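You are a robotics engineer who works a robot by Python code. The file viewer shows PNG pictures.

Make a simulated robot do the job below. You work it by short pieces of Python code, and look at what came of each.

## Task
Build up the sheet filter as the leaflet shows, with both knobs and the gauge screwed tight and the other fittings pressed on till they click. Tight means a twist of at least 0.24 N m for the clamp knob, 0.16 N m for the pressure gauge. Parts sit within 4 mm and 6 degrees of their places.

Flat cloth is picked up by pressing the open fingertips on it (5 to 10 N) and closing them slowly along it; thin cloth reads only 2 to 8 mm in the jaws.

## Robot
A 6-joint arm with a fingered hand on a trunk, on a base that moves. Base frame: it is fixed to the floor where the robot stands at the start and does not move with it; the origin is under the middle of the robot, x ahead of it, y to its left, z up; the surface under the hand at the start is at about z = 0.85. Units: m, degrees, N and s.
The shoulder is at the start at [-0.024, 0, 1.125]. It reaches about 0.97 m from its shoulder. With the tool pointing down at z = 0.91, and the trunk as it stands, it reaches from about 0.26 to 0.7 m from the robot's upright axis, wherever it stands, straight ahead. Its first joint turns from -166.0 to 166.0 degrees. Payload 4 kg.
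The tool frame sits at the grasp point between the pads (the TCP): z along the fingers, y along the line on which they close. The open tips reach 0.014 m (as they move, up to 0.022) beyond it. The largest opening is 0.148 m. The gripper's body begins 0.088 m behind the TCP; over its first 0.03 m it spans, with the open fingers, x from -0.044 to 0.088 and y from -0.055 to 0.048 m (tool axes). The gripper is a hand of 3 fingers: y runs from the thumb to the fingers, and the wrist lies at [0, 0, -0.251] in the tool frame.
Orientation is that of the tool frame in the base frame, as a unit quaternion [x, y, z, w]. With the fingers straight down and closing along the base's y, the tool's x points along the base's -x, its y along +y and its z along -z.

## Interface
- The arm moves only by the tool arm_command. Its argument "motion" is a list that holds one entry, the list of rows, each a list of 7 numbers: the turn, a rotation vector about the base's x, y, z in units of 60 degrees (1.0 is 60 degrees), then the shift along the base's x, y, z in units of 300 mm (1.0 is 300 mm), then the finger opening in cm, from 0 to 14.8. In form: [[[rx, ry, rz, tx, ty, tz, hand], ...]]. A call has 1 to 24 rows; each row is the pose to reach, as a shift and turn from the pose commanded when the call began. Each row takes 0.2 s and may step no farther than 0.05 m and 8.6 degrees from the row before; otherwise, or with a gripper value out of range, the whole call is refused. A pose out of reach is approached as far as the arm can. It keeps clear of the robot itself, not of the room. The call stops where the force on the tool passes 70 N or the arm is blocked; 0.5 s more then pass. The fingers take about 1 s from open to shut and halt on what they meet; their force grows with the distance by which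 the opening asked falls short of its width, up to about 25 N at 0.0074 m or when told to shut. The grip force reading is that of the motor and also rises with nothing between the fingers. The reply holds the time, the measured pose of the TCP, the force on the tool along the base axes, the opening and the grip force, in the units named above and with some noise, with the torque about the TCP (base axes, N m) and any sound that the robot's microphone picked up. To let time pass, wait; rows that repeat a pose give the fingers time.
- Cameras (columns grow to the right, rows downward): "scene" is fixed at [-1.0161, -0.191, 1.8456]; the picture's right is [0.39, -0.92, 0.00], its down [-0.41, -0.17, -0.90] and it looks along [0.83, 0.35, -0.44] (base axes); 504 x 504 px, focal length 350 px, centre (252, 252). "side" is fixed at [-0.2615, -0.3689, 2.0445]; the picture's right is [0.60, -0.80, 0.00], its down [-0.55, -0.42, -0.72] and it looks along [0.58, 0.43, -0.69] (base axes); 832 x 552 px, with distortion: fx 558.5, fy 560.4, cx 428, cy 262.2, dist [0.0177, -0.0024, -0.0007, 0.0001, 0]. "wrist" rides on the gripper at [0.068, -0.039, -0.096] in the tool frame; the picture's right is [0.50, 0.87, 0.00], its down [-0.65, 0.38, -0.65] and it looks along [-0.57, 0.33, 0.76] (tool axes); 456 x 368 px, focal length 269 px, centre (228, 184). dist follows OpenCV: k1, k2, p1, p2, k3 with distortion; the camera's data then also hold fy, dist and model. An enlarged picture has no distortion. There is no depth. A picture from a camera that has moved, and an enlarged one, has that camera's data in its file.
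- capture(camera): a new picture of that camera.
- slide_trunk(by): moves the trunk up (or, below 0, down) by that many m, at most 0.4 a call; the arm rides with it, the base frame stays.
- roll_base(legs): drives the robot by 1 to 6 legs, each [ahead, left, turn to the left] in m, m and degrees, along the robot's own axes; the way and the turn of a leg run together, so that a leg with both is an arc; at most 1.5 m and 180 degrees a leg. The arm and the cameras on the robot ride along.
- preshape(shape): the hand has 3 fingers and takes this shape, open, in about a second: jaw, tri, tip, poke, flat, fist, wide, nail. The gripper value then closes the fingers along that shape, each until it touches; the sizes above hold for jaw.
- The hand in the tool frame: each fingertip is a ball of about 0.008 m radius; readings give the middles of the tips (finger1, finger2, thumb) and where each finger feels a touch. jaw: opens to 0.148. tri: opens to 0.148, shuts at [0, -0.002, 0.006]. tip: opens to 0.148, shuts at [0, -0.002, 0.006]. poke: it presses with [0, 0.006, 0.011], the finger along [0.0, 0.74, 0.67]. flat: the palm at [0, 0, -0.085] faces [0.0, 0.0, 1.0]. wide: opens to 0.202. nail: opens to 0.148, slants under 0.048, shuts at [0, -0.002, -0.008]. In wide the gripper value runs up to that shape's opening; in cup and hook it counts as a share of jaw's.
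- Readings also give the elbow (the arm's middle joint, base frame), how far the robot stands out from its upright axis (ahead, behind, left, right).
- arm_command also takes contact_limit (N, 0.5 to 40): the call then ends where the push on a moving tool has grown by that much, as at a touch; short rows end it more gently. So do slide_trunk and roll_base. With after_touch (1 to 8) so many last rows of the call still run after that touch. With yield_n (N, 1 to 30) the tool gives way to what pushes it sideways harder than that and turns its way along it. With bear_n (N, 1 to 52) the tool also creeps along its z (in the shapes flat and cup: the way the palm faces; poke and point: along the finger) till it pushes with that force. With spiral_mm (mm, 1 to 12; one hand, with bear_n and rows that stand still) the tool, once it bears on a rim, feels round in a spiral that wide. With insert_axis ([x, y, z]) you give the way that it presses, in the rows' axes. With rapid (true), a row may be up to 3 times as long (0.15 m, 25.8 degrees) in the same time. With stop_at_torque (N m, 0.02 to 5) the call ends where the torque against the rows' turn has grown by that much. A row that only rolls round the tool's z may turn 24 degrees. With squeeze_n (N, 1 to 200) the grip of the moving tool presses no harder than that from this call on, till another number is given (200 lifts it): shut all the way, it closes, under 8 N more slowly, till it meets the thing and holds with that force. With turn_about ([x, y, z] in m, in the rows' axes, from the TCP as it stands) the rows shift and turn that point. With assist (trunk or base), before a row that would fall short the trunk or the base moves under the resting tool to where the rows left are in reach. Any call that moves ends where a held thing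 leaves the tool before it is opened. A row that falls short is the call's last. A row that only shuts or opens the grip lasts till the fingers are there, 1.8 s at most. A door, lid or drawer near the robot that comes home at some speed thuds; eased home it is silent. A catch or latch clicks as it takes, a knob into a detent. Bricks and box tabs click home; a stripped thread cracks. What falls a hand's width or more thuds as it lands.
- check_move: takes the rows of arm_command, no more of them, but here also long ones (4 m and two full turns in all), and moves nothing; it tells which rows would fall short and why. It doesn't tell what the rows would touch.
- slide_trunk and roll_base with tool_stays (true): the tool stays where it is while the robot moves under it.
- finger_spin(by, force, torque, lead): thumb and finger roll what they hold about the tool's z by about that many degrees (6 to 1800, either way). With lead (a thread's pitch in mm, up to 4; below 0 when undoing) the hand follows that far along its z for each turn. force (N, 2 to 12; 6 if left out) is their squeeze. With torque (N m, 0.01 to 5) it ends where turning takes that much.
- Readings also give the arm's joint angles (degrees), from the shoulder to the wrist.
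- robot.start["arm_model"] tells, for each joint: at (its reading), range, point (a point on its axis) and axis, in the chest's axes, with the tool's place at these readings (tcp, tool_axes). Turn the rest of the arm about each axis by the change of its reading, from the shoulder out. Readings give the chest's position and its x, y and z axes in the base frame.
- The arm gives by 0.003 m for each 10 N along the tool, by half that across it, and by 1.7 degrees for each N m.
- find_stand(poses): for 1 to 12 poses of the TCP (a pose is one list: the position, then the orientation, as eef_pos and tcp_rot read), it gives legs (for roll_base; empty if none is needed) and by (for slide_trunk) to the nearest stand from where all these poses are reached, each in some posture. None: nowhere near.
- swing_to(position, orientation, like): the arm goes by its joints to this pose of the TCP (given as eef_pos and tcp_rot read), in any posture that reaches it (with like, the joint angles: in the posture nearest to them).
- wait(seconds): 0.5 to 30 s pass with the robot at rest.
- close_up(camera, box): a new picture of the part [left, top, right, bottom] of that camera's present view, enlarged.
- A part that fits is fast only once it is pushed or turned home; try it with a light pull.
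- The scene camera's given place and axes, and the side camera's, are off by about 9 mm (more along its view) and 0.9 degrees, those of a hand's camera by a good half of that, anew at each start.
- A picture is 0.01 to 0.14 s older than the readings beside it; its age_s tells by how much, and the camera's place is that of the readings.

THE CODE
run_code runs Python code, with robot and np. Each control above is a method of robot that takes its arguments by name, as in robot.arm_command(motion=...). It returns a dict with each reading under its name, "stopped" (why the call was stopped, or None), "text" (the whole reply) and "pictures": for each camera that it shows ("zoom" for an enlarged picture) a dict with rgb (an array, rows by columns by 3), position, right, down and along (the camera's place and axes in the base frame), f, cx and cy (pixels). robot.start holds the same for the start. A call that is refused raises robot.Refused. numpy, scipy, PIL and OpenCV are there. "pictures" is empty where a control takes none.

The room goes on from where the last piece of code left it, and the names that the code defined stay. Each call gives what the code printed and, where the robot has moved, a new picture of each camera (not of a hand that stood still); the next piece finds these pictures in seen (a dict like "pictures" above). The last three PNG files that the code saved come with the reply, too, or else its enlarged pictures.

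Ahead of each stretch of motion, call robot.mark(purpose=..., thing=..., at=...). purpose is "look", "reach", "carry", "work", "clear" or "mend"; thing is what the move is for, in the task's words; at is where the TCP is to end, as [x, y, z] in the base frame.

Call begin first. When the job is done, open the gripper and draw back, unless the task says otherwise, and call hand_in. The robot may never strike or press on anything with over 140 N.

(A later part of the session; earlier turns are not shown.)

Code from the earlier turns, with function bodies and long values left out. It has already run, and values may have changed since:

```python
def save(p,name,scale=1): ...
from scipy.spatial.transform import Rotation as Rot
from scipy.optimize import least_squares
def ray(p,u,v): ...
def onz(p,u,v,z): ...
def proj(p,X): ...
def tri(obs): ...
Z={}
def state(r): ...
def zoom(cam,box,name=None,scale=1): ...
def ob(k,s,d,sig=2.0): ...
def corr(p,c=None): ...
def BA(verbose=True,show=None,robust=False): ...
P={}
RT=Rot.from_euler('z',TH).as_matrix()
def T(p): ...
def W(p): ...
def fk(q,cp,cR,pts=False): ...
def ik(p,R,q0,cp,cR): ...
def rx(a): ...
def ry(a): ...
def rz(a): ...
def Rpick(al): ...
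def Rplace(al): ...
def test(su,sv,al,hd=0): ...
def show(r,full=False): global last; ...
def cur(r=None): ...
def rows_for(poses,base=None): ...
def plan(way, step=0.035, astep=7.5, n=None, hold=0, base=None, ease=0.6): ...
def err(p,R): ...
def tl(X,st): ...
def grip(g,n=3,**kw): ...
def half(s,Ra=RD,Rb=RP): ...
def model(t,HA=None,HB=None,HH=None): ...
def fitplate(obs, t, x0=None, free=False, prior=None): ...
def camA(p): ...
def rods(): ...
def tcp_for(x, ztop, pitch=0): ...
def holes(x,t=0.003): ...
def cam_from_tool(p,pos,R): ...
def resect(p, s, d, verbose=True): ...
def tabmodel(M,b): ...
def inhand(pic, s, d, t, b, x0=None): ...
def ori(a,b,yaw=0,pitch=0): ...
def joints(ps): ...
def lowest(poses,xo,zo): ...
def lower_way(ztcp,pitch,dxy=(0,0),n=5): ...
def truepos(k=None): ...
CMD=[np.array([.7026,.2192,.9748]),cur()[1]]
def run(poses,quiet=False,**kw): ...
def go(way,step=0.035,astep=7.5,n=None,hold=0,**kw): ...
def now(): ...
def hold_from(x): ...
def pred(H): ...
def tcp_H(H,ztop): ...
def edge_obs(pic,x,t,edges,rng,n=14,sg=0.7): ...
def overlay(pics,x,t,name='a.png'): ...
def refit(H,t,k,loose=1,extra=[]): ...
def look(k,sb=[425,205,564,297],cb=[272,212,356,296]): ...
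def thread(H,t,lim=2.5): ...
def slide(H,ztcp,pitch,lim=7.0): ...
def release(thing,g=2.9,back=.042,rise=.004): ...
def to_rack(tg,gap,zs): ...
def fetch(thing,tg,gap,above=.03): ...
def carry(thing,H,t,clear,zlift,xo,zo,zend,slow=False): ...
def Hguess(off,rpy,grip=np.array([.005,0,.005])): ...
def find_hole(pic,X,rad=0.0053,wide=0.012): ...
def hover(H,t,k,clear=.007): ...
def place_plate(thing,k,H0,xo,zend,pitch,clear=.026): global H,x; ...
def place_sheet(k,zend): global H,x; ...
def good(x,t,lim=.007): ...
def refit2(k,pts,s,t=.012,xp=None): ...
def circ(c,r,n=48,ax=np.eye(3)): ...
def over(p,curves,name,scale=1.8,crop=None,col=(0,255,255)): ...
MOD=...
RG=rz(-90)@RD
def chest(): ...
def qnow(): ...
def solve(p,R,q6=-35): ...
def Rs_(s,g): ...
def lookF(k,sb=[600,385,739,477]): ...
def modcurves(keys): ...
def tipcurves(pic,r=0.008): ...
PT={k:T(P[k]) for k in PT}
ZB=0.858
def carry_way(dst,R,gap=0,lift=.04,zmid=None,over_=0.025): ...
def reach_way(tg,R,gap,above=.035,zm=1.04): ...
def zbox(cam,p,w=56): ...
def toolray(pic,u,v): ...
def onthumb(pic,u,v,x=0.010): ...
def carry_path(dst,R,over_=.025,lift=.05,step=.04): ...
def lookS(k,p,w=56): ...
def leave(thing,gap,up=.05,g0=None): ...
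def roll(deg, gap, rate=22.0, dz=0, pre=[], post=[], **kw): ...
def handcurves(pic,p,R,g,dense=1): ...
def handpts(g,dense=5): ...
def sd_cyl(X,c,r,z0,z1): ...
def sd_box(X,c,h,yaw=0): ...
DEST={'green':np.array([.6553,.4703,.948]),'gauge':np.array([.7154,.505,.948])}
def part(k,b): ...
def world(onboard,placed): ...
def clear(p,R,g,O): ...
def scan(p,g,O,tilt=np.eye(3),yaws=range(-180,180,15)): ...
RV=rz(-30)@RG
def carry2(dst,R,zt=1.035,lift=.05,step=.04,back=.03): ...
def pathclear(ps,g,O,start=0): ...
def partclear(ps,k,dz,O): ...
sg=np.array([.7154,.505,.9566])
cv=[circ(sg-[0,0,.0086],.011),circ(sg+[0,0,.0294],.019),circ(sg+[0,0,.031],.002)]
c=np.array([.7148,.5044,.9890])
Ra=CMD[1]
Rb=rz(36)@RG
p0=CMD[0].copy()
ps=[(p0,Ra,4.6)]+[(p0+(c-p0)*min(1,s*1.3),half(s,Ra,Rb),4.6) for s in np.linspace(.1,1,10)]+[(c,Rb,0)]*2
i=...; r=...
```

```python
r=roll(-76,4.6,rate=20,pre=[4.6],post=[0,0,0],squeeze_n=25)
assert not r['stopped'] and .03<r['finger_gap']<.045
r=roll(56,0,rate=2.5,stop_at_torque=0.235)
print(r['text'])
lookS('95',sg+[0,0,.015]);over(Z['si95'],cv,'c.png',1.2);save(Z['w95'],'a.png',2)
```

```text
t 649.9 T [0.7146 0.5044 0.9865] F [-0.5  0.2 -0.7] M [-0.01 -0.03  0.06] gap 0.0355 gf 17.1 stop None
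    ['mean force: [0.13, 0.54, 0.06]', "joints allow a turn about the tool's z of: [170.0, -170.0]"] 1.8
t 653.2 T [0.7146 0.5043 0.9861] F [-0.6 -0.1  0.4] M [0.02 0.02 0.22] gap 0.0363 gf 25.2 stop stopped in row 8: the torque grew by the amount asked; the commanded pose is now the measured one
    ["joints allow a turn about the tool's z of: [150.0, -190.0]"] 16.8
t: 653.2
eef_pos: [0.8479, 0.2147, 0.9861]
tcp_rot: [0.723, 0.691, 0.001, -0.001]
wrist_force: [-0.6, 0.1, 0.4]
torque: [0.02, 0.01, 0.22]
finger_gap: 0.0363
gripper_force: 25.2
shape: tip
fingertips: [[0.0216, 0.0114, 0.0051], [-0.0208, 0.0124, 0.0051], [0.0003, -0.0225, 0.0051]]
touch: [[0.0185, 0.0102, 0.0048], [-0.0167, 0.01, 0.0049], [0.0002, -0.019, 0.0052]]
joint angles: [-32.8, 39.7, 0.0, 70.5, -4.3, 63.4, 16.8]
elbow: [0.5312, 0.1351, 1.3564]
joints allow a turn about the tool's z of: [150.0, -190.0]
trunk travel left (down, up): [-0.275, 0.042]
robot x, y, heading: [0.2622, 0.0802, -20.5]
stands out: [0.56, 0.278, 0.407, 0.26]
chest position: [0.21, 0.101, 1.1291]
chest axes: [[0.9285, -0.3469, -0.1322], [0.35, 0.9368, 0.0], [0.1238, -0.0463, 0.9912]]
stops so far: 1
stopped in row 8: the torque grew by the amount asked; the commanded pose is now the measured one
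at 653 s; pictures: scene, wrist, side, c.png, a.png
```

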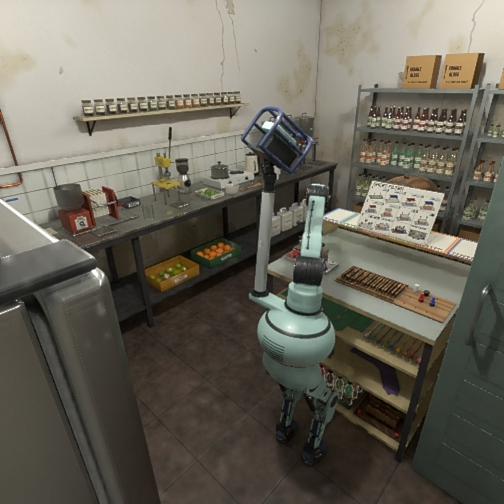

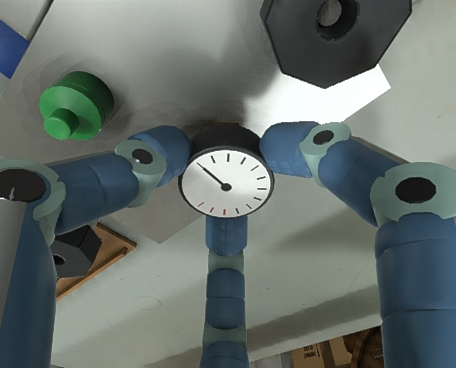

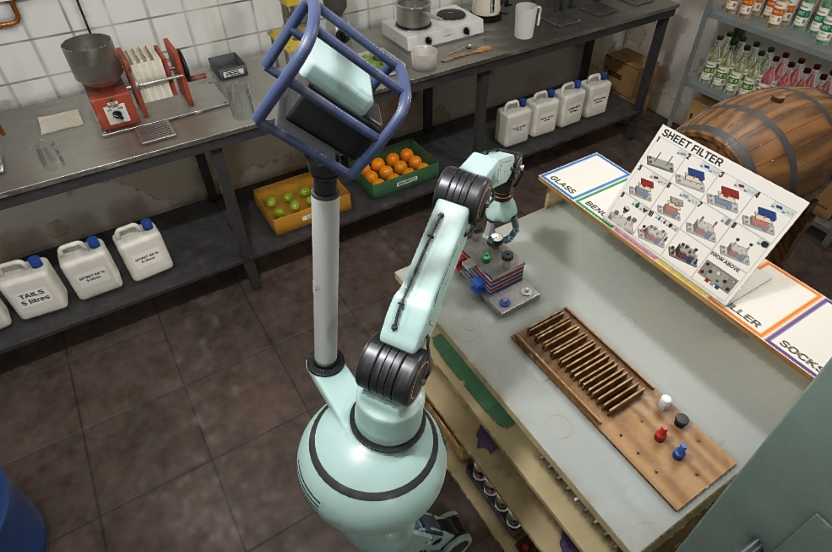

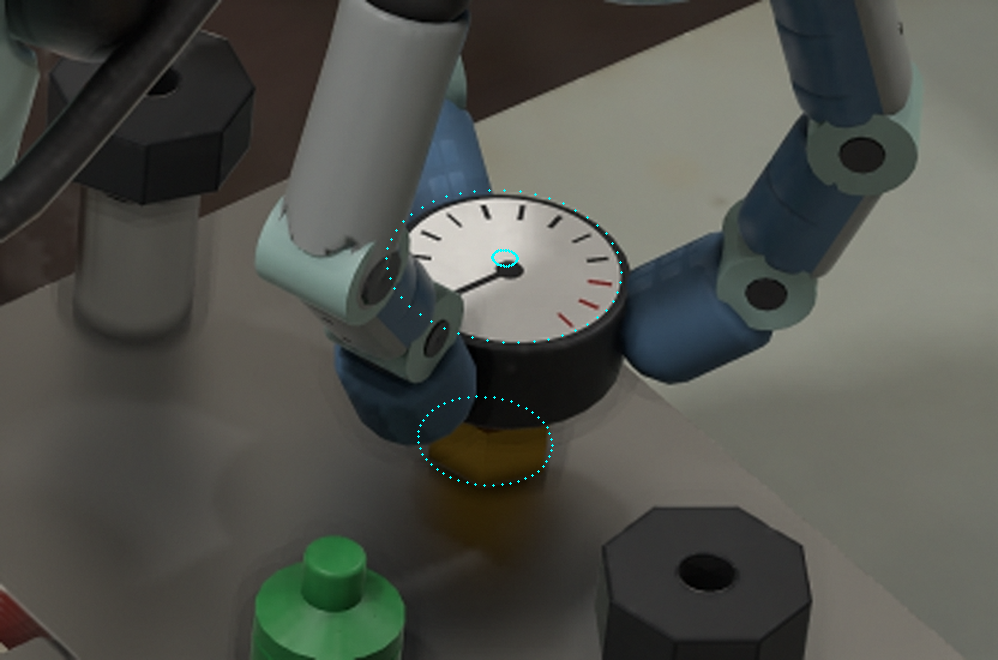

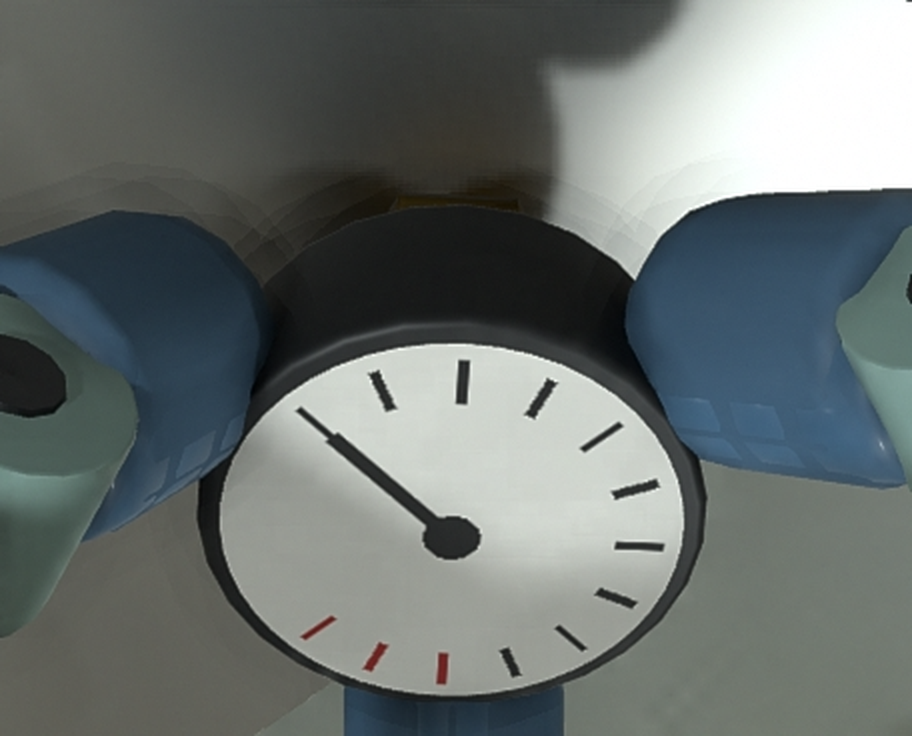

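```python
rr=robot.capture(camera='wrist');print([k for k in rr])
if 'torque' in rr: print([robot.capture(camera='wrist')['torque'][2] for _ in range(6)])
placed=['green','gauge']
DEST['gauge']=np.array([.7146,.5035,.948])
ys=range(-180,180,10)
print('pick blue stem');scan(np.r_[PT['blue'][:2],ZB+.033],.026,world(['red','black','white'],[]),yaws=range(-60,60,10))
print('pick red stem');scan(np.r_[PT['red'][:2],ZB+.033],.026,world(['black','white'],[]),yaws=range(-60,60,10))
print('pick white');scan(np.r_[PT['white'][:2],ZB+.032],.036,world(['black'],[]),yaws=range(-60,60,10))
print('pick black');scan(np.r_[PT['black'][:2],ZB+.025],.042,world(['white'],[]),yaws=range(-60,60,10))
for k,h,g in [('blue',.033,.022),('red',.033,.022),('white',.032,.031),('black',.025,.036)]:
    O=world([],placed+[x for x in ['blue','red'] if k in('white','black')])
    print('place',k);scan(DEST[k]+[0,0,h],g,O,yaws=ys)
```

```text
['stopped', 'text', 'taken', 'pictures']
pick blue stem
-60:8re -50:15re -40:21re -30:25re -20:22re -10:15re 0:9re 10:3re 20:-2re 30:-4re 40:-3re 50:2re
pick red stem
-60:15bl -50:16bl -40:18bl -30:22bl -20:26bl -10:28wh 0:32wh 10:32bl 20:27bl 30:22bl 40:19bl 50:16bl
pick white
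-60:6bl -50:2bl -40:0bl -30:0bl -20:1bl -10:4bl 0:8bl 10:12bl 20:13ra 30:8ra 40:5ra 50:5ra
pick black
-60:4wh -50:12wh -40:19wh -30:23wh -20:16wh -10:9wh 0:1wh 10:-6wh 20:-12wh 30:-13wh 40:-11wh 50:-3wh
place blue
-180:-9st -170:-1st -160:4kn -150:4kn -140:-2st -130:-8st -120:-13st -110:-14st -100:-16st -90:-17st -80:-17st -70:-15st -60:-9st -50:-7kn -40:-0kn -30:4kn -20:-2st -10:-8st 0:-13st 10:-14st 20:-16st 30:-17st 40:-17st 50:-15st 60:-9st 70:-1st 80:4kn 90:4kn 100:-2st 110:-8st 120:-13st 130:-14st 140:-16st 150:-17st 160:-17st 170:-15st
place red
-180:-8kn -170:-13st -160:-13st -150:-14st -140:-13st -130:-13st -120:-12st -110:-7st -100:-1st -90:5kn -80:5kn -70:1st -60:-7st -50:-13st -40:-13st -30:-14st -20:-13st -10:-13st 0:-12st 10:-7st 20:-1st 30:5kn 40:5kn 50:1st 60:-7st 70:-13st 80:-13st 90:-14st 100:-13st 110:-13st 120:-12st 130:-7st 140:-1st 150:5kn 160:2kn 170:-6kn
place white
-180:-14st -170:-11st -160:-5st -150:2st -140:4kn -130:0st -120:-8st -110:-14st -100:-18st -90:-19st -80:-19st -70:-17st -60:-14st -50:-11st -40:-5st -30:2st -20:2kn -10:-7kn 0:-9kn 10:-14st 20:-18st 30:-19st 40:-19st 50:-17st 60:-14st 70:-11st 80:-5st 90:2st 100:4kn 110:0st 120:-8st 130:-14st 140:-18st 150:-19st 160:-19st 170:-17st
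place black
-180:-15st -170:-19st -160:-21st -150:-21st -140:-21st -130:-15st -120:-8st -110:0st -100:2kn -90:2kn -80:-2st -70:-9st -60:-15st -50:-19st -40:-21st -30:-21st -20:-21st -10:-15st 0:-8st 10:0st 20:2kn 30:2kn 40:-2st 50:-9st 60:-15st 70:-19st 80:-21st 90:-21st 100:-21st 110:-16kn 120:-16kn 130:-15kn 140:-5kn 150:2kn 160:-2st 170:-9st
at 653 s; pictures: none, as the robot has not moved
```

```python
for k,h,g,y,ln in [('blue',.031,.022,-33,2),('red',.031,.022,-85,-2),('red',.031,.022,35,-2),('white',.032,.031,-142,2),('white',.032,.031,-26,2),('black',.025,.036,25,-2),('black',.025,.036,-95,-2)]:
    O=world([],placed+[x for x in ['blue','red'] if k in('white','black')]);R=rx(ln)@rz(y)@RG
    print(k,y,[('%.0f%s'%(c_[0]*1000,c_[1][:2])) for dz in (0,.01,.02,.04,.06) for c_ in [clear(DEST[k]+[0,0,h+dz],R,g,O)]],solve(DEST[k]+[0,0,h],R,30-y)[0].round(),R[:,2].round(3))
tg=np.r_[PT['blue'][:2],ZB+.033]
p0=CMD[0].copy();R0=CMD[1]
r=leave('pressure gauge',4.6,.045,g0=4.6)
robot.mark(purpose='reach',thing='blue barb',at=W(tg).tolist())
way=[([p0[0],p0[1]-.045,1.045],half(.06,R0,RV),4.2),([.70,.14,1.025],half(.55,R0,RV),2.8),([tg[0]-.002,tg[1]+.03,tg[2]+.075],half(.98,R0,RV),2.8),(tg+[0,0,.036],RV,2.8)]
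ps=plan(way,step=.044,base=tuple(CMD));print(len(ps));joints(ps);pathclear(ps,None,world(['red','black','white','blue'],placed))
r=run(ps,quiet=True)
MOD['blue']=MOD['red']=[(.012,0),(.012,.018),(.006,.047)]
lookF('96',[620,385,759,477]);Z['si96f']=zoom('side',[425,215,564,307])
over(Z['w96'],modcurves(['blue','red','black'])+tipcurves(Z['w96']),'a.png',2.6);save(Z['si96'],'b.png',1.3);save(Z['si96f'],'c.png',1.3)
```

```text
blue -33 ['5kn', '10st', '10kn', '8kn', '9kn'] [-22.  29. 105.  -2.  37.  56.] [ 0.     0.035 -0.999]
red -85 ['7kn', '12kn', '11kn', '8kn', '10kn'] [-45.  51.  66.  -8.  60. 134.] [ 0.    -0.035 -0.999]
red 35 ['7kn', '12kn', '11kn', '8kn', '10kn'] [-45.  51.  66.  -8.  60.  14.] [ 0.    -0.035 -0.999]
white -142 ['7kn', '10st', '10st', '10kn', '10kn'] [-19.  38.  88.  -1.  47. 162.] [ 0.     0.035 -0.999]
white -26 ['7st', '8st', '9kn', '6kn', '7kn'] [-19.  38.  88.  -1.  47.  46.] [ 0.     0.035 -0.999]
black 25 ['5kn', '8kn', '12kn', '10kn', '9kn'] [-41.  64.  38.  -7.  74.  18.] [ 0.    -0.035 -0.999]
black -95 ['5kn', '8kn', '12kn', '10kn', '9kn'] [-41.  64.  38.  -7.  74. 138.] [ 0.    -0.035 -0.999]
t 656.1 T [0.7144 0.5043 1.031 ] F [0.7 0.1 0.6] M [ 0.02 -0.    0.02] gap 0.0446 gf 0.1 stop None
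    reading-cmd mm [-0.2  0.  -0.1] camera-cmd [-1.9 -0.1 -1.4] [-0.    0.   -0.57]
20
max joint step [5. 4. 5. 1. 2. 2.] min|J5| 55.0 end [37. 46. 70.  5. 59. -9.] 0.0
32ga 34kn 32kn 32kn 40kn 62kn 91kn 125kn 128ra 124ra 120ra 116ra 111ra 105ra 96re 73re 60re 48bl 23bl 13bl
t 660.6 T [ 0.7029 -0.2035  0.9271] F [ 0.2 -0.2 -0.8] M [ 0.01 -0.05  0.01] gap 0.0277 gf 0.1 stop None
    reading-cmd mm [ 1.7 -1.8  0.1] camera-cmd [ 0.3 -2.8 -0.4] [-0.16  0.01 -0.36]
at 661 s; pictures: scene, wrist, side, a.png, b.png, c.png
```

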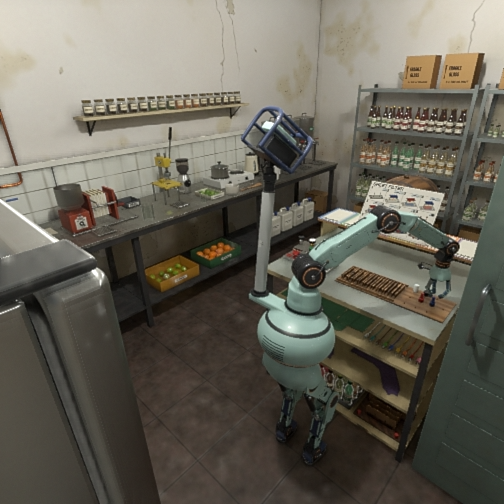

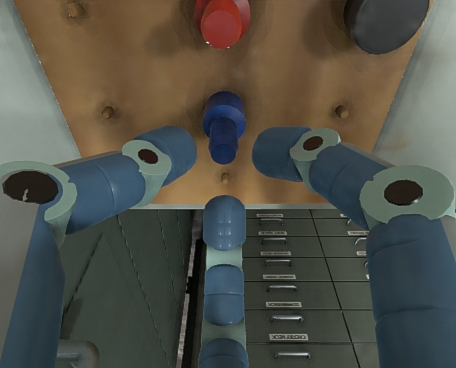

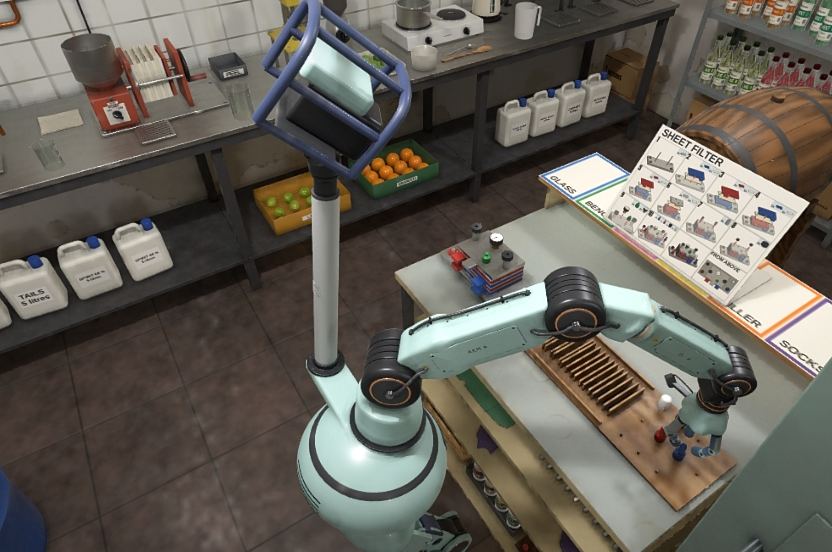

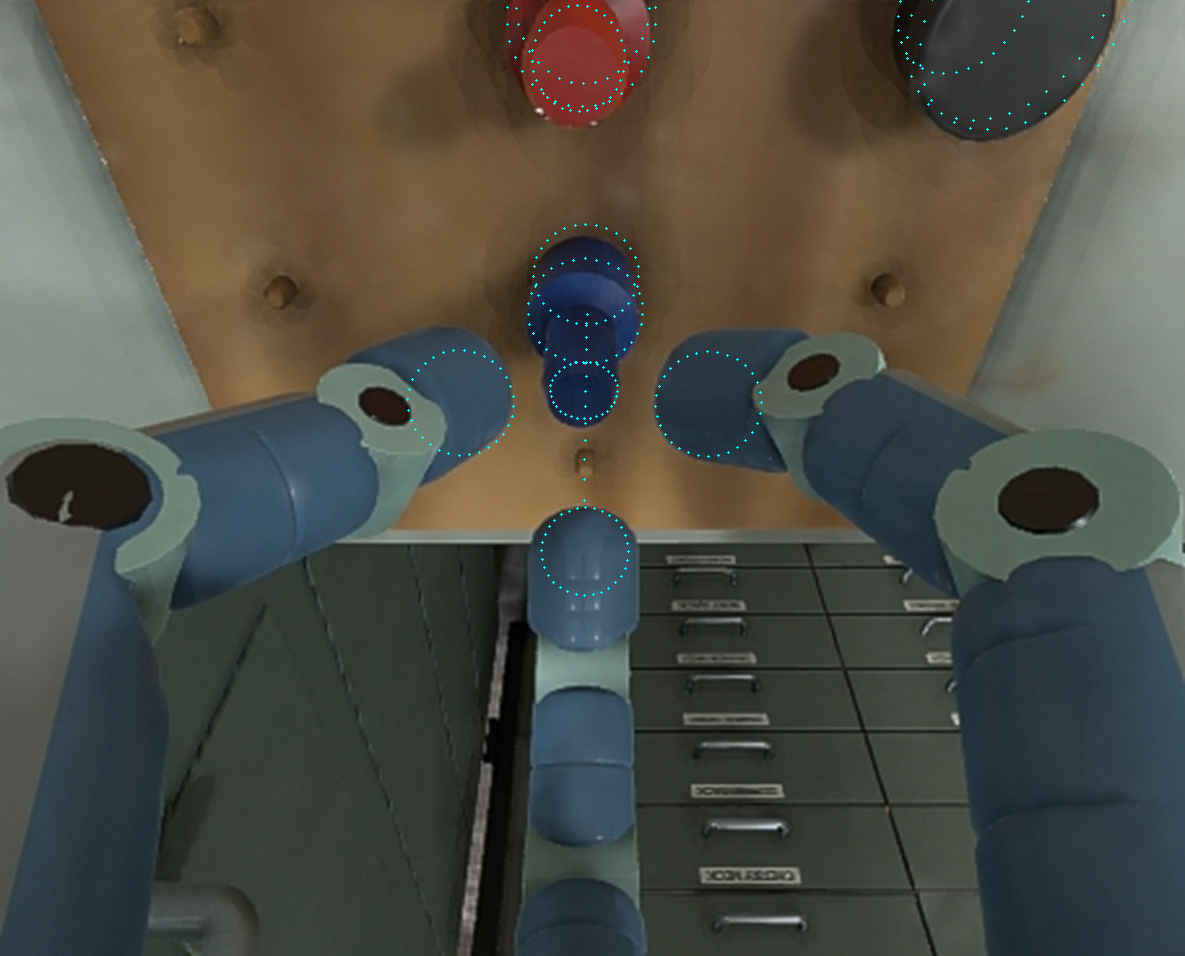

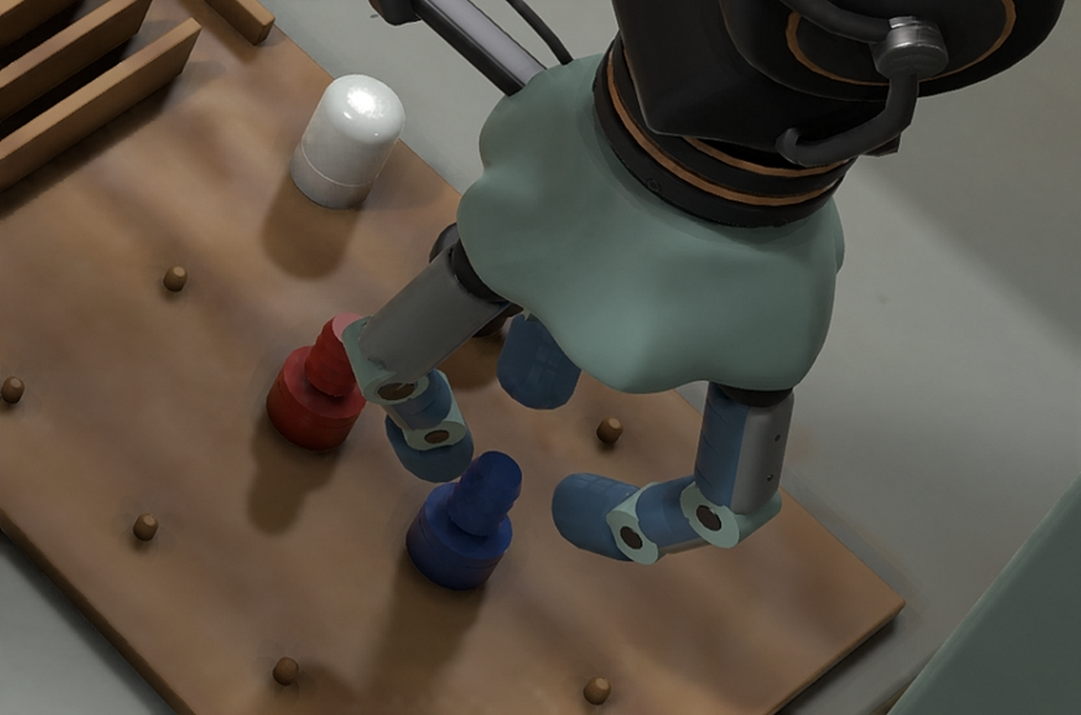

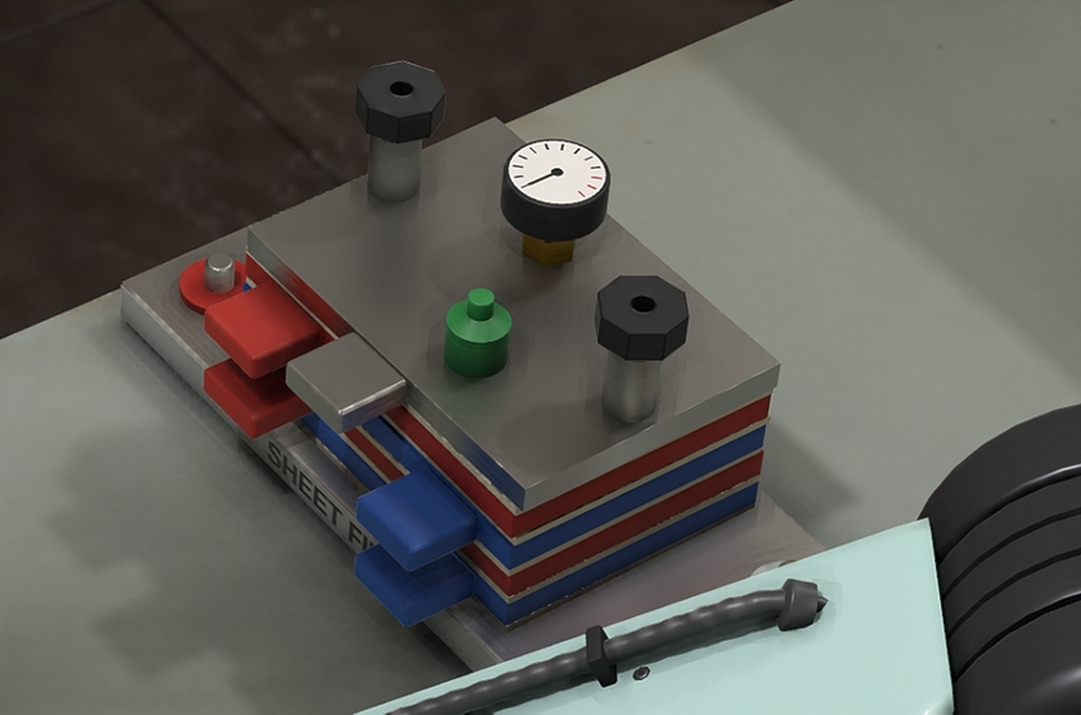

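```python
RB=rx(2)@rz(-33)@RG
tg=tg+[-.0008,-.0008,0]
r=go([(tg,RB,2.6)],step=.007,contact_limit=3.0,quiet=True)
assert not r['stopped']
r=run([(tg,RB,g) for g in (2.0,1.4,0.8,0,0,0)],squeeze_n=14)
lookF('97',[620,385,759,477]);Z['w97z']=zoom('wrist',[165,85,289,225])
over(Z['w97z'],modcurves(['blue'])+tipcurves(Z['w97z'])[3:],'a.png',2.2);over(Z['si97'],modcurves(['blue']),'b.png',3,crop=[200,280,500,500])
```

```text
t 662.7 T [ 0.6991 -0.2028  0.8906] F [ 0.7 -0.4  0.4] M [-0.03 -0.02  0.03] gap 0.0267 gf 0.1 stop None
    reading-cmd mm [-1.3 -0.4 -0.4] camera-cmd [-2.2 -0.8 -1.3] [ 0.02 -0.12 -0.36]
t 664.6 T [ 0.6999 -0.2037  0.8905] F [ 1.  -0.5 -0.5] M [-0.02 -0.05 -0.01] gap 0.0172 gf 13.9 stop None
    mean force: [0.38, -0.48, 0.32] | fingertips: [[0.0118, 0.0077, 0.0051], [-0.0122, 0.0072, 0.0047], [-0.0004, -0.0123, 0.002]] | touch: [[0.0088, 0.0062, 0.0107], [-0.0097, 0.0063, 0.0112], [0.0011, -0.0065, 0.0047]] | joints allow a turn about the tool's z of: [180.0, -160.0]
    reading-cmd mm [-0.5 -1.2 -0.5] camera-cmd [-1.5 -1.  -1.3] [-0.23 -0.18 -0.37]
at 665 s; pictures: scene, wrist, side, a.png, b.png
```

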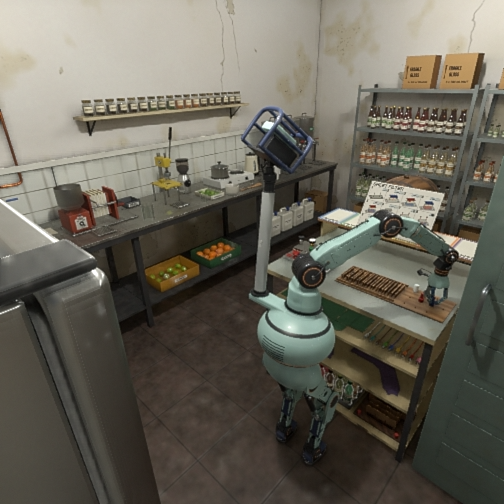

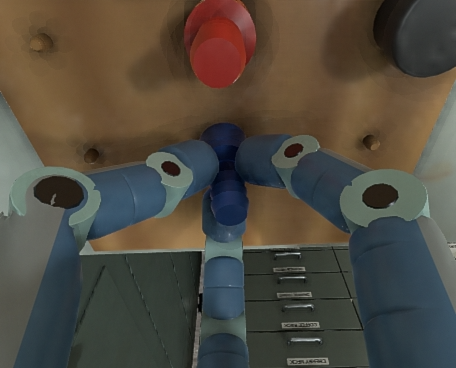

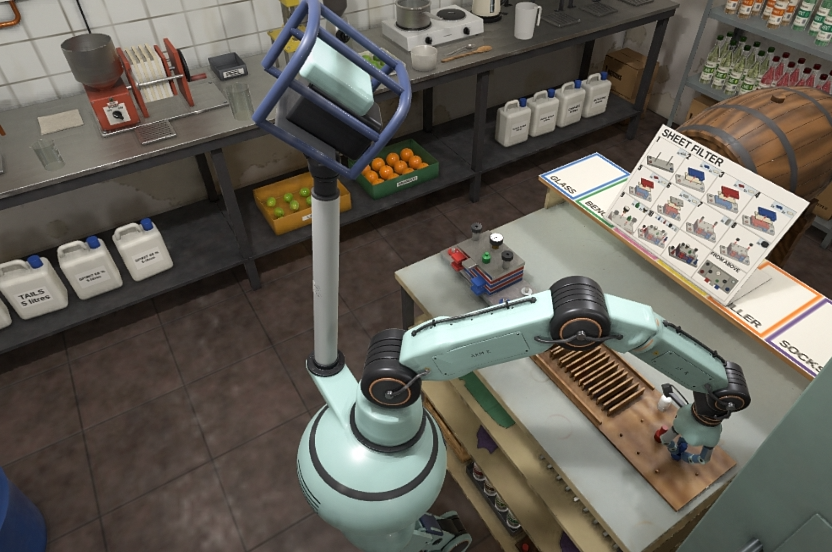

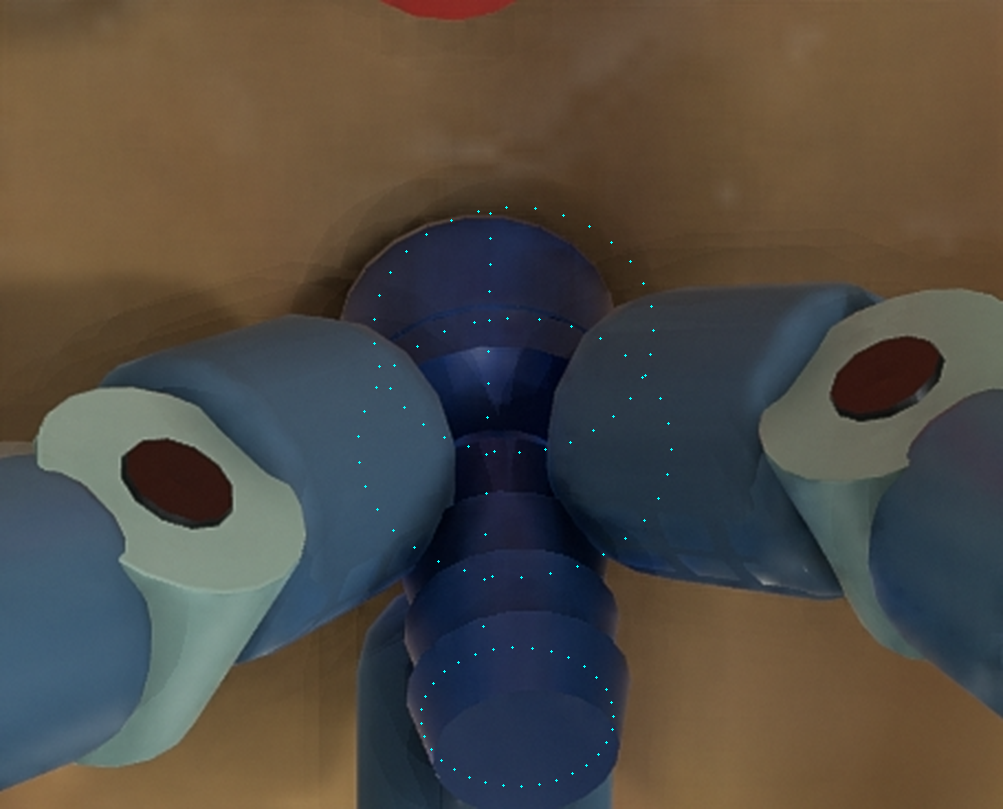

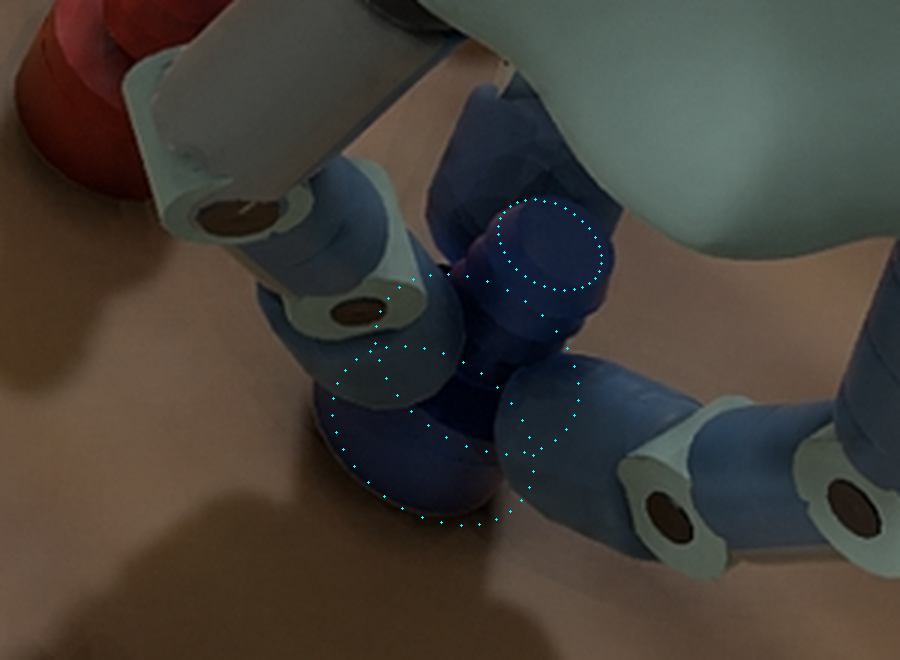

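```python
dst=DEST['blue']+[-.0003,.0008,.0125+.0325+.012]
def carry3(dst,R,zt,lift=.06,step=.043,side=-.02):
    p,R0=CMD;dst=np.array(dst);mid=.5*(p+dst)
    first=[(p+[0,0,.004],R0,0),(p+[0,0,.014],R0,0)]
    way=[(p+[0,0.002,lift],R0,0),([mid[0],mid[1],zt],half(.55,R0,R),0),([dst[0],dst[1]+side-.015,zt-.01],half(.99,R0,R),0),([dst[0],dst[1]-.003,dst[2]+.014],R,0),(dst,R,0)]
    return first+plan(way,step=step,base=first[-1][:2])
ps=carry3(dst,RB,.985);print(len(ps));joints(ps);O=world(['red','black','white'],placed);pathclear(ps,.012,O);partclear(ps,'blue',.0325,O)
robot.mark(purpose='carry',thing='blue barb',at=W(DEST['blue']+[0,0,.032]).tolist())
r=run(ps)
sb=T(P['sblue']);lookS('98',sb+[0,0,.025]);Z['sc98']=zoom('scene',zbox('scene',sb+[0,0,.02],30))
cv=[circ(sb,.005),circ(sb-[0,0,.0125],.015),circ(sb+[0,0,.012],.012),circ(sb+[0,0,.059],.006)]
over(Z['w98'],cv,'a.png',2.6);over(Z['si98'],cv,'b.png',1.5);over(Z['sc98'],cv,'c.png',1.5)
```

```text
20
max joint step [5. 4. 6. 1. 3. 6.] min|J5| 41.0 end [-22.  27. 105.  -2.  41.  57.] 0.0
26re 26re 28re 34re 46re 46re 50re 60re 79ra 81ra 83ra 83ra 83ra 82ra 81ra 79ra 74kn 41kn 11kn 9kn
part 28re 28re 28re 32re 29re 28re 33re 47re 61ra 64ra 66ra 66ra 66ra 65ra 64ra 62ra 61ra 58st 31st 27st
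t 669.0 T [0.6488 0.3638 0.9308] F [ 0.6  0.1 -0.2] M [-0.   -0.02  0.01] gap 0.0169 gf 14.0 stop None
    fingertips: [[0.0126, 0.0078, 0.0052], [-0.0112, 0.0054, 0.0042], [-0.0004, -0.0128, 0.0039]] | touch: [[0.009, 0.0057, 0.0099], [-0.0089, 0.0057, 0.0114], [0.0007, -0.0067, 0.005]] | joints allow a turn about the tool's z of: [110.0, -230.0]
    reading-cmd mm [-1.3 -1.2 -0.2] camera-cmd [-1.4 -2.1 -1.2] [-0.03  0.12 -0.25]
at 669 s; pictures: scene, wrist, side, a.png, b.png, c.png
```

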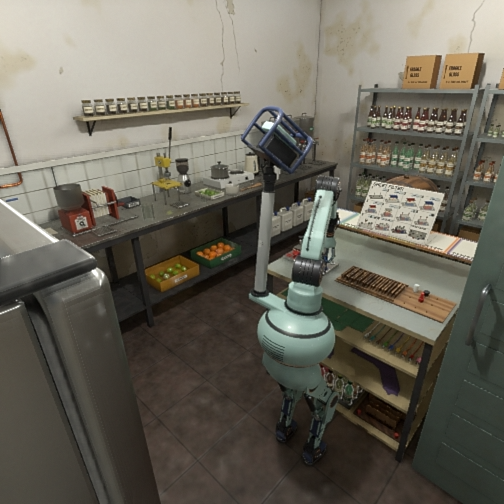

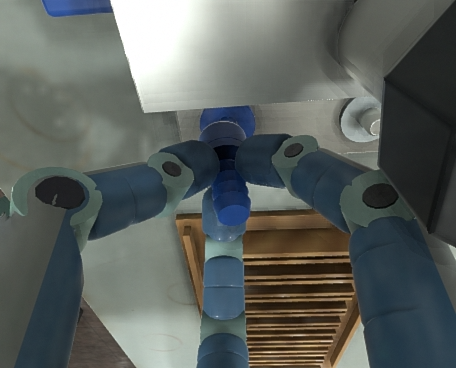

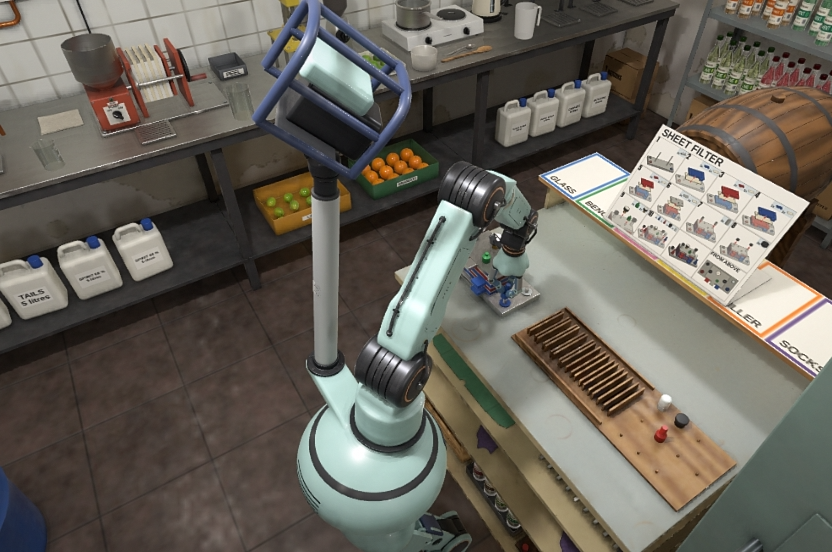

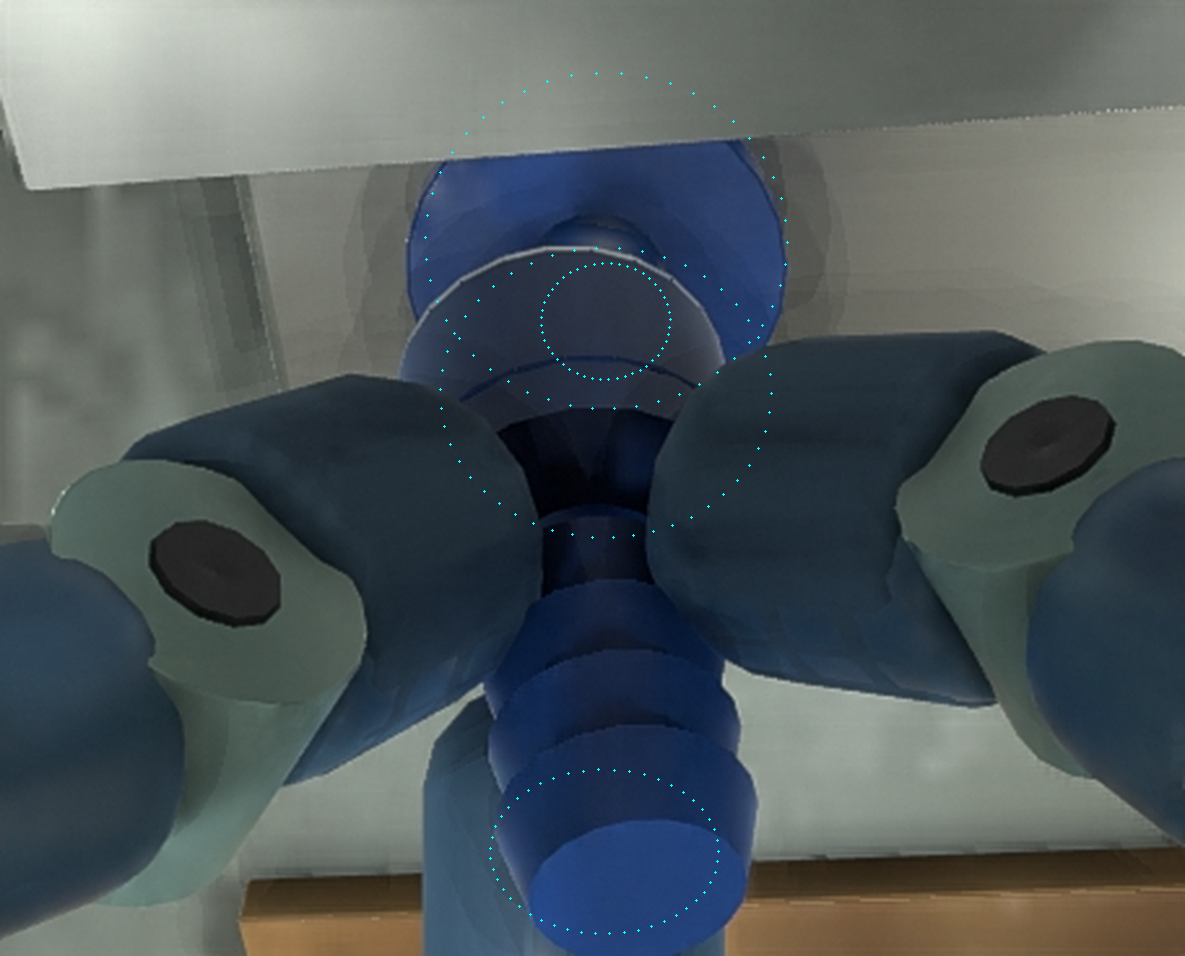

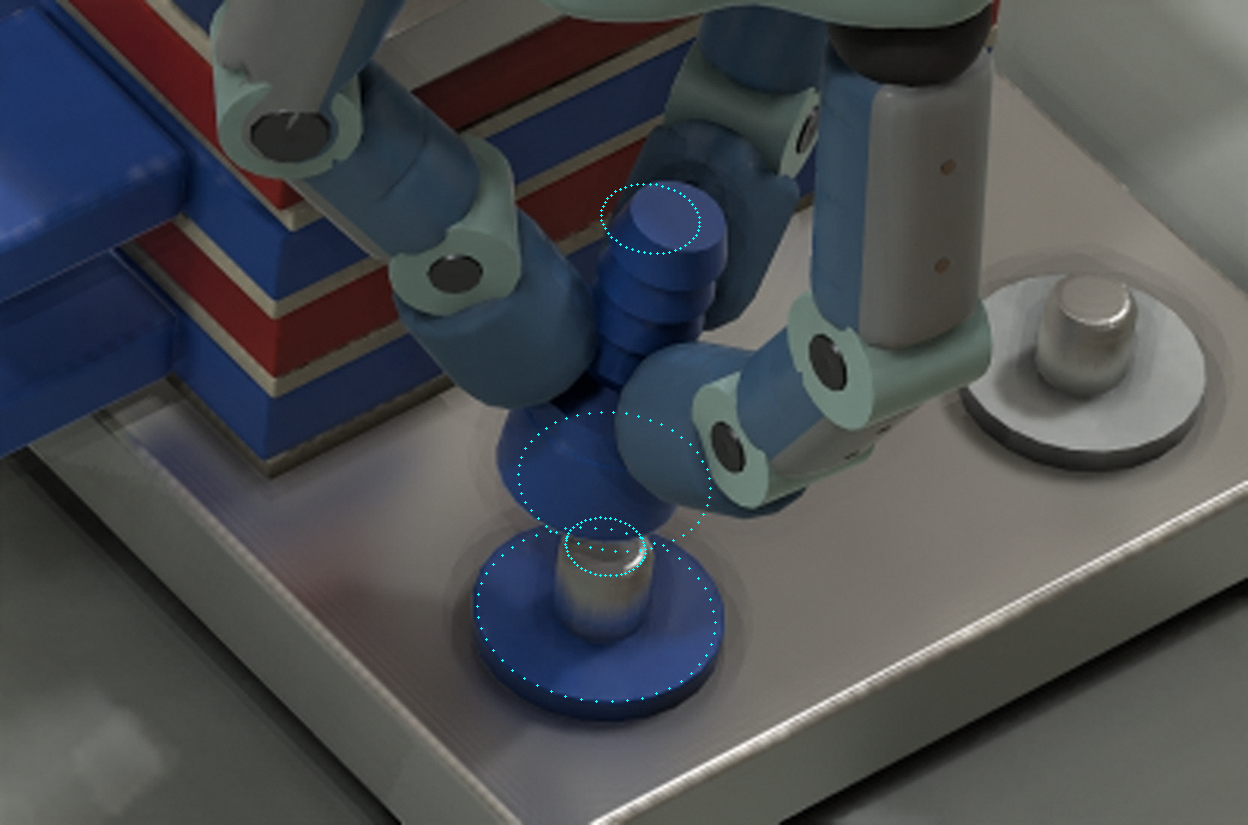

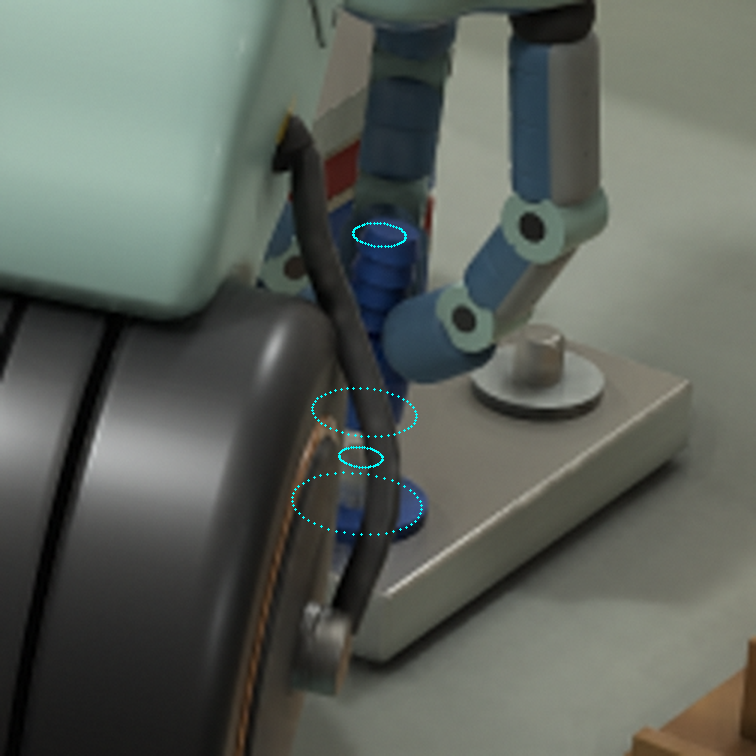

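```python
def fitpose(obs,b0,stud,ringr=.0155,verbose=True):
    # obs: (pic,scale,kind,r,h,[(u,v)..]); kind 'p' rim on the part, 'pc' centre on the part's axis, 's' rim on the stud's axis (h from the stud top), 'sc' centre
    def f(x):
        b=b0+x[:3];A=Rot.from_rotvec([x[3],x[4],0]).as_matrix();res=[]
        for pic,s,kind,r_,h,pts in obs:
            q=corr(pic)
            if pic['cam']=='wrist': q=dict(q);q['position']=q['position']+W(x[5:8])
            c=b+A@[0,0,h] if kind[0]=='p' else stud+[0,0,h]
            sig=4.0 if pic['cam']=='wrist' else 2.5
            if kind[-1]=='c': res+=list((proj(q,W(c))[0]*s-pts[0])/sig);continue
            uv=proj(q,circ(c,r_,720,A if kind[0]=='p' else np.eye(3))@RT.T)*s;cc=uv.mean(0)
            for pt in pts:
                d=np.linalg.norm(uv-pt,axis=1);i=min(d.argmin(),719);t=uv[i+1]-uv[i];n=np.array([t[1],-t[0]]);n/=np.linalg.norm(n);res.append((pt-uv[i])@n/sig)
        return np.r_[res,x[5:8]/.0012,x[3:5]/.12,x[:3]/.006]
    sol=least_squares(f,np.zeros(8),x_scale=[.001]*3+[.02]*2+[.001]*3,diff_step=None);x=sol.x;sd=np.sqrt(np.diag(np.linalg.inv(sol.jac.T@sol.jac)))
    b=b0+x[:3];ax=Rot.from_rotvec([x[3],x[4],0]).as_matrix()[:,2]
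    if verbose: print('bottom-stud mm',((b-stud)*1000).round(1),'sd',(sd[:3]*1000).round(1),'axis lean deg (u,v)',np.degrees(ax[:2]).round(1),'cam',(x[5:8]*1000).round(1),'rms',np.sqrt(np.mean(sol.fun**2)).round(2),np.round(sol.fun[:-8],1))
    return b,ax
w,s=Z['w98'],Z['si98']
obs=[(w,2.6,'pc',0,.047,[(638,888)]),(w,2.6,'p',.0116,0,[(566,247),(401,372),(437,303),(500,260),(672,278),(722,355)]),
     (w,2.6,'s',.0155,-.0125,[(407,250),(787,255),(440,175),(752,155),(770,335),(415,305)]),(w,2.6,'s',.0058,-.0125,[(600,216),(560,232),(645,238)]),
     (s,1.5,'pc',0,.047,[(677,217)]),(s,1.5,'p',.0116,0,[(498,460),(520,505),(560,531),(610,539),(660,522)]),
     (s,1.5,'s',.0155,-.0125,[(472,605),(724,618),(600,703),(510,675),(690,678)])]
b,ax=fitpose(obs,sb+[0,0,.012],sb)
```

```text
bottom-stud mm [-1.9  3.4 12. ] sd [0.2 0.2 0.2] axis lean deg (u,v) [ 5.8 -5.1] cam [ 0.9  2.1 -0.5] rms 1.04 [ 1.2  1.1  0.1 -0.8 -0.3 -0.2  0.3  0.3 -1.  -1.3  0.3 -2.8 -0.7 -0.1  1.   2.3  1.4 -1.8 -0.1  1.3  0.6  0.3  0.5  0.  -0.6 -2.   0.7 -0.8  0.5]
at 669 s; pictures: none, as the robot has not moved
```

```python
def aim(b,target,dR):
    p,R=CMD;pt=now()[0]
    return p+(np.array(target)-b)-(dR-np.eye(3))@(b-pt),dR@R
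def lean(du,dv): return Rot.from_rotvec([-dv,du,0],degrees=True).as_matrix()   # tips the top toward +u by du, +v by dv
for du,dv in [(-5.5,5),(-5.5,3.5),(-5.5,2.5)]:
    p1,R1=aim(b,sb+[0,0,.003],lean(du,dv));print(du,dv,p1.round(4),[('%.0f%s'%(c_[0]*1000,c_[1][:2])) for g in (.012,.022) for dz in (0,-.008,-.016) for c_ in [clear(p1+[0,0,dz],R1,g,O)]])
p1,R1=aim(b,sb+[0,0,.003],lean(-5.5,3.5))
r=go([(p1,R1,0)],step=.003,astep=1.5,contact_limit=3.0)
lookS('99',sb+[0,0,.025])
cv=[circ(sb-[0,0,.0125],.0155),circ(sb+[0,0,.003],.0116),circ(sb+[0,0,.050],.0055)]
over(Z['w99'],cv,'a.png',2.6);over(Z['si99'],cv,'b.png',1.5)
```

```text
-5.5 5 [0.649  0.3644 0.9222] ['6kn', '7kn', '6st', '5kn', '6kn', '5st']
-5.5 3.5 [0.649  0.3635 0.9221] ['8kn', '9kn', '8st', '7kn', '8kn', '7st']
-5.5 2.5 [0.649  0.363  0.9221] ['10kn', '11kn', '9st', '9kn', '10st', '8st']
t 670.4 T [0.648  0.3628 0.9223] F [ 0.4 -0.4  0.8] M [-0.    0.03  0.01] gap 0.0169 gf 13.6 stop None
    fingertips: [[0.0126, 0.0078, 0.0052], [-0.0112, 0.0054, 0.0042], [-0.0004, -0.0128, 0.0039]] | touch: [[0.0095, 0.0059, 0.0104], [-0.0083, 0.0057, 0.0116], [0.0007, -0.0075, 0.0065]] | joints allow a turn about the tool's z of: [100.0, -240.0]
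    reading-cmd mm [-0.9 -0.7  0.2] camera-cmd [-0.7 -1.1 -1.2] [-0.05 -0.21 -0.42]
at 670 s; pictures: scene, wrist, side, a.png, b.png
```

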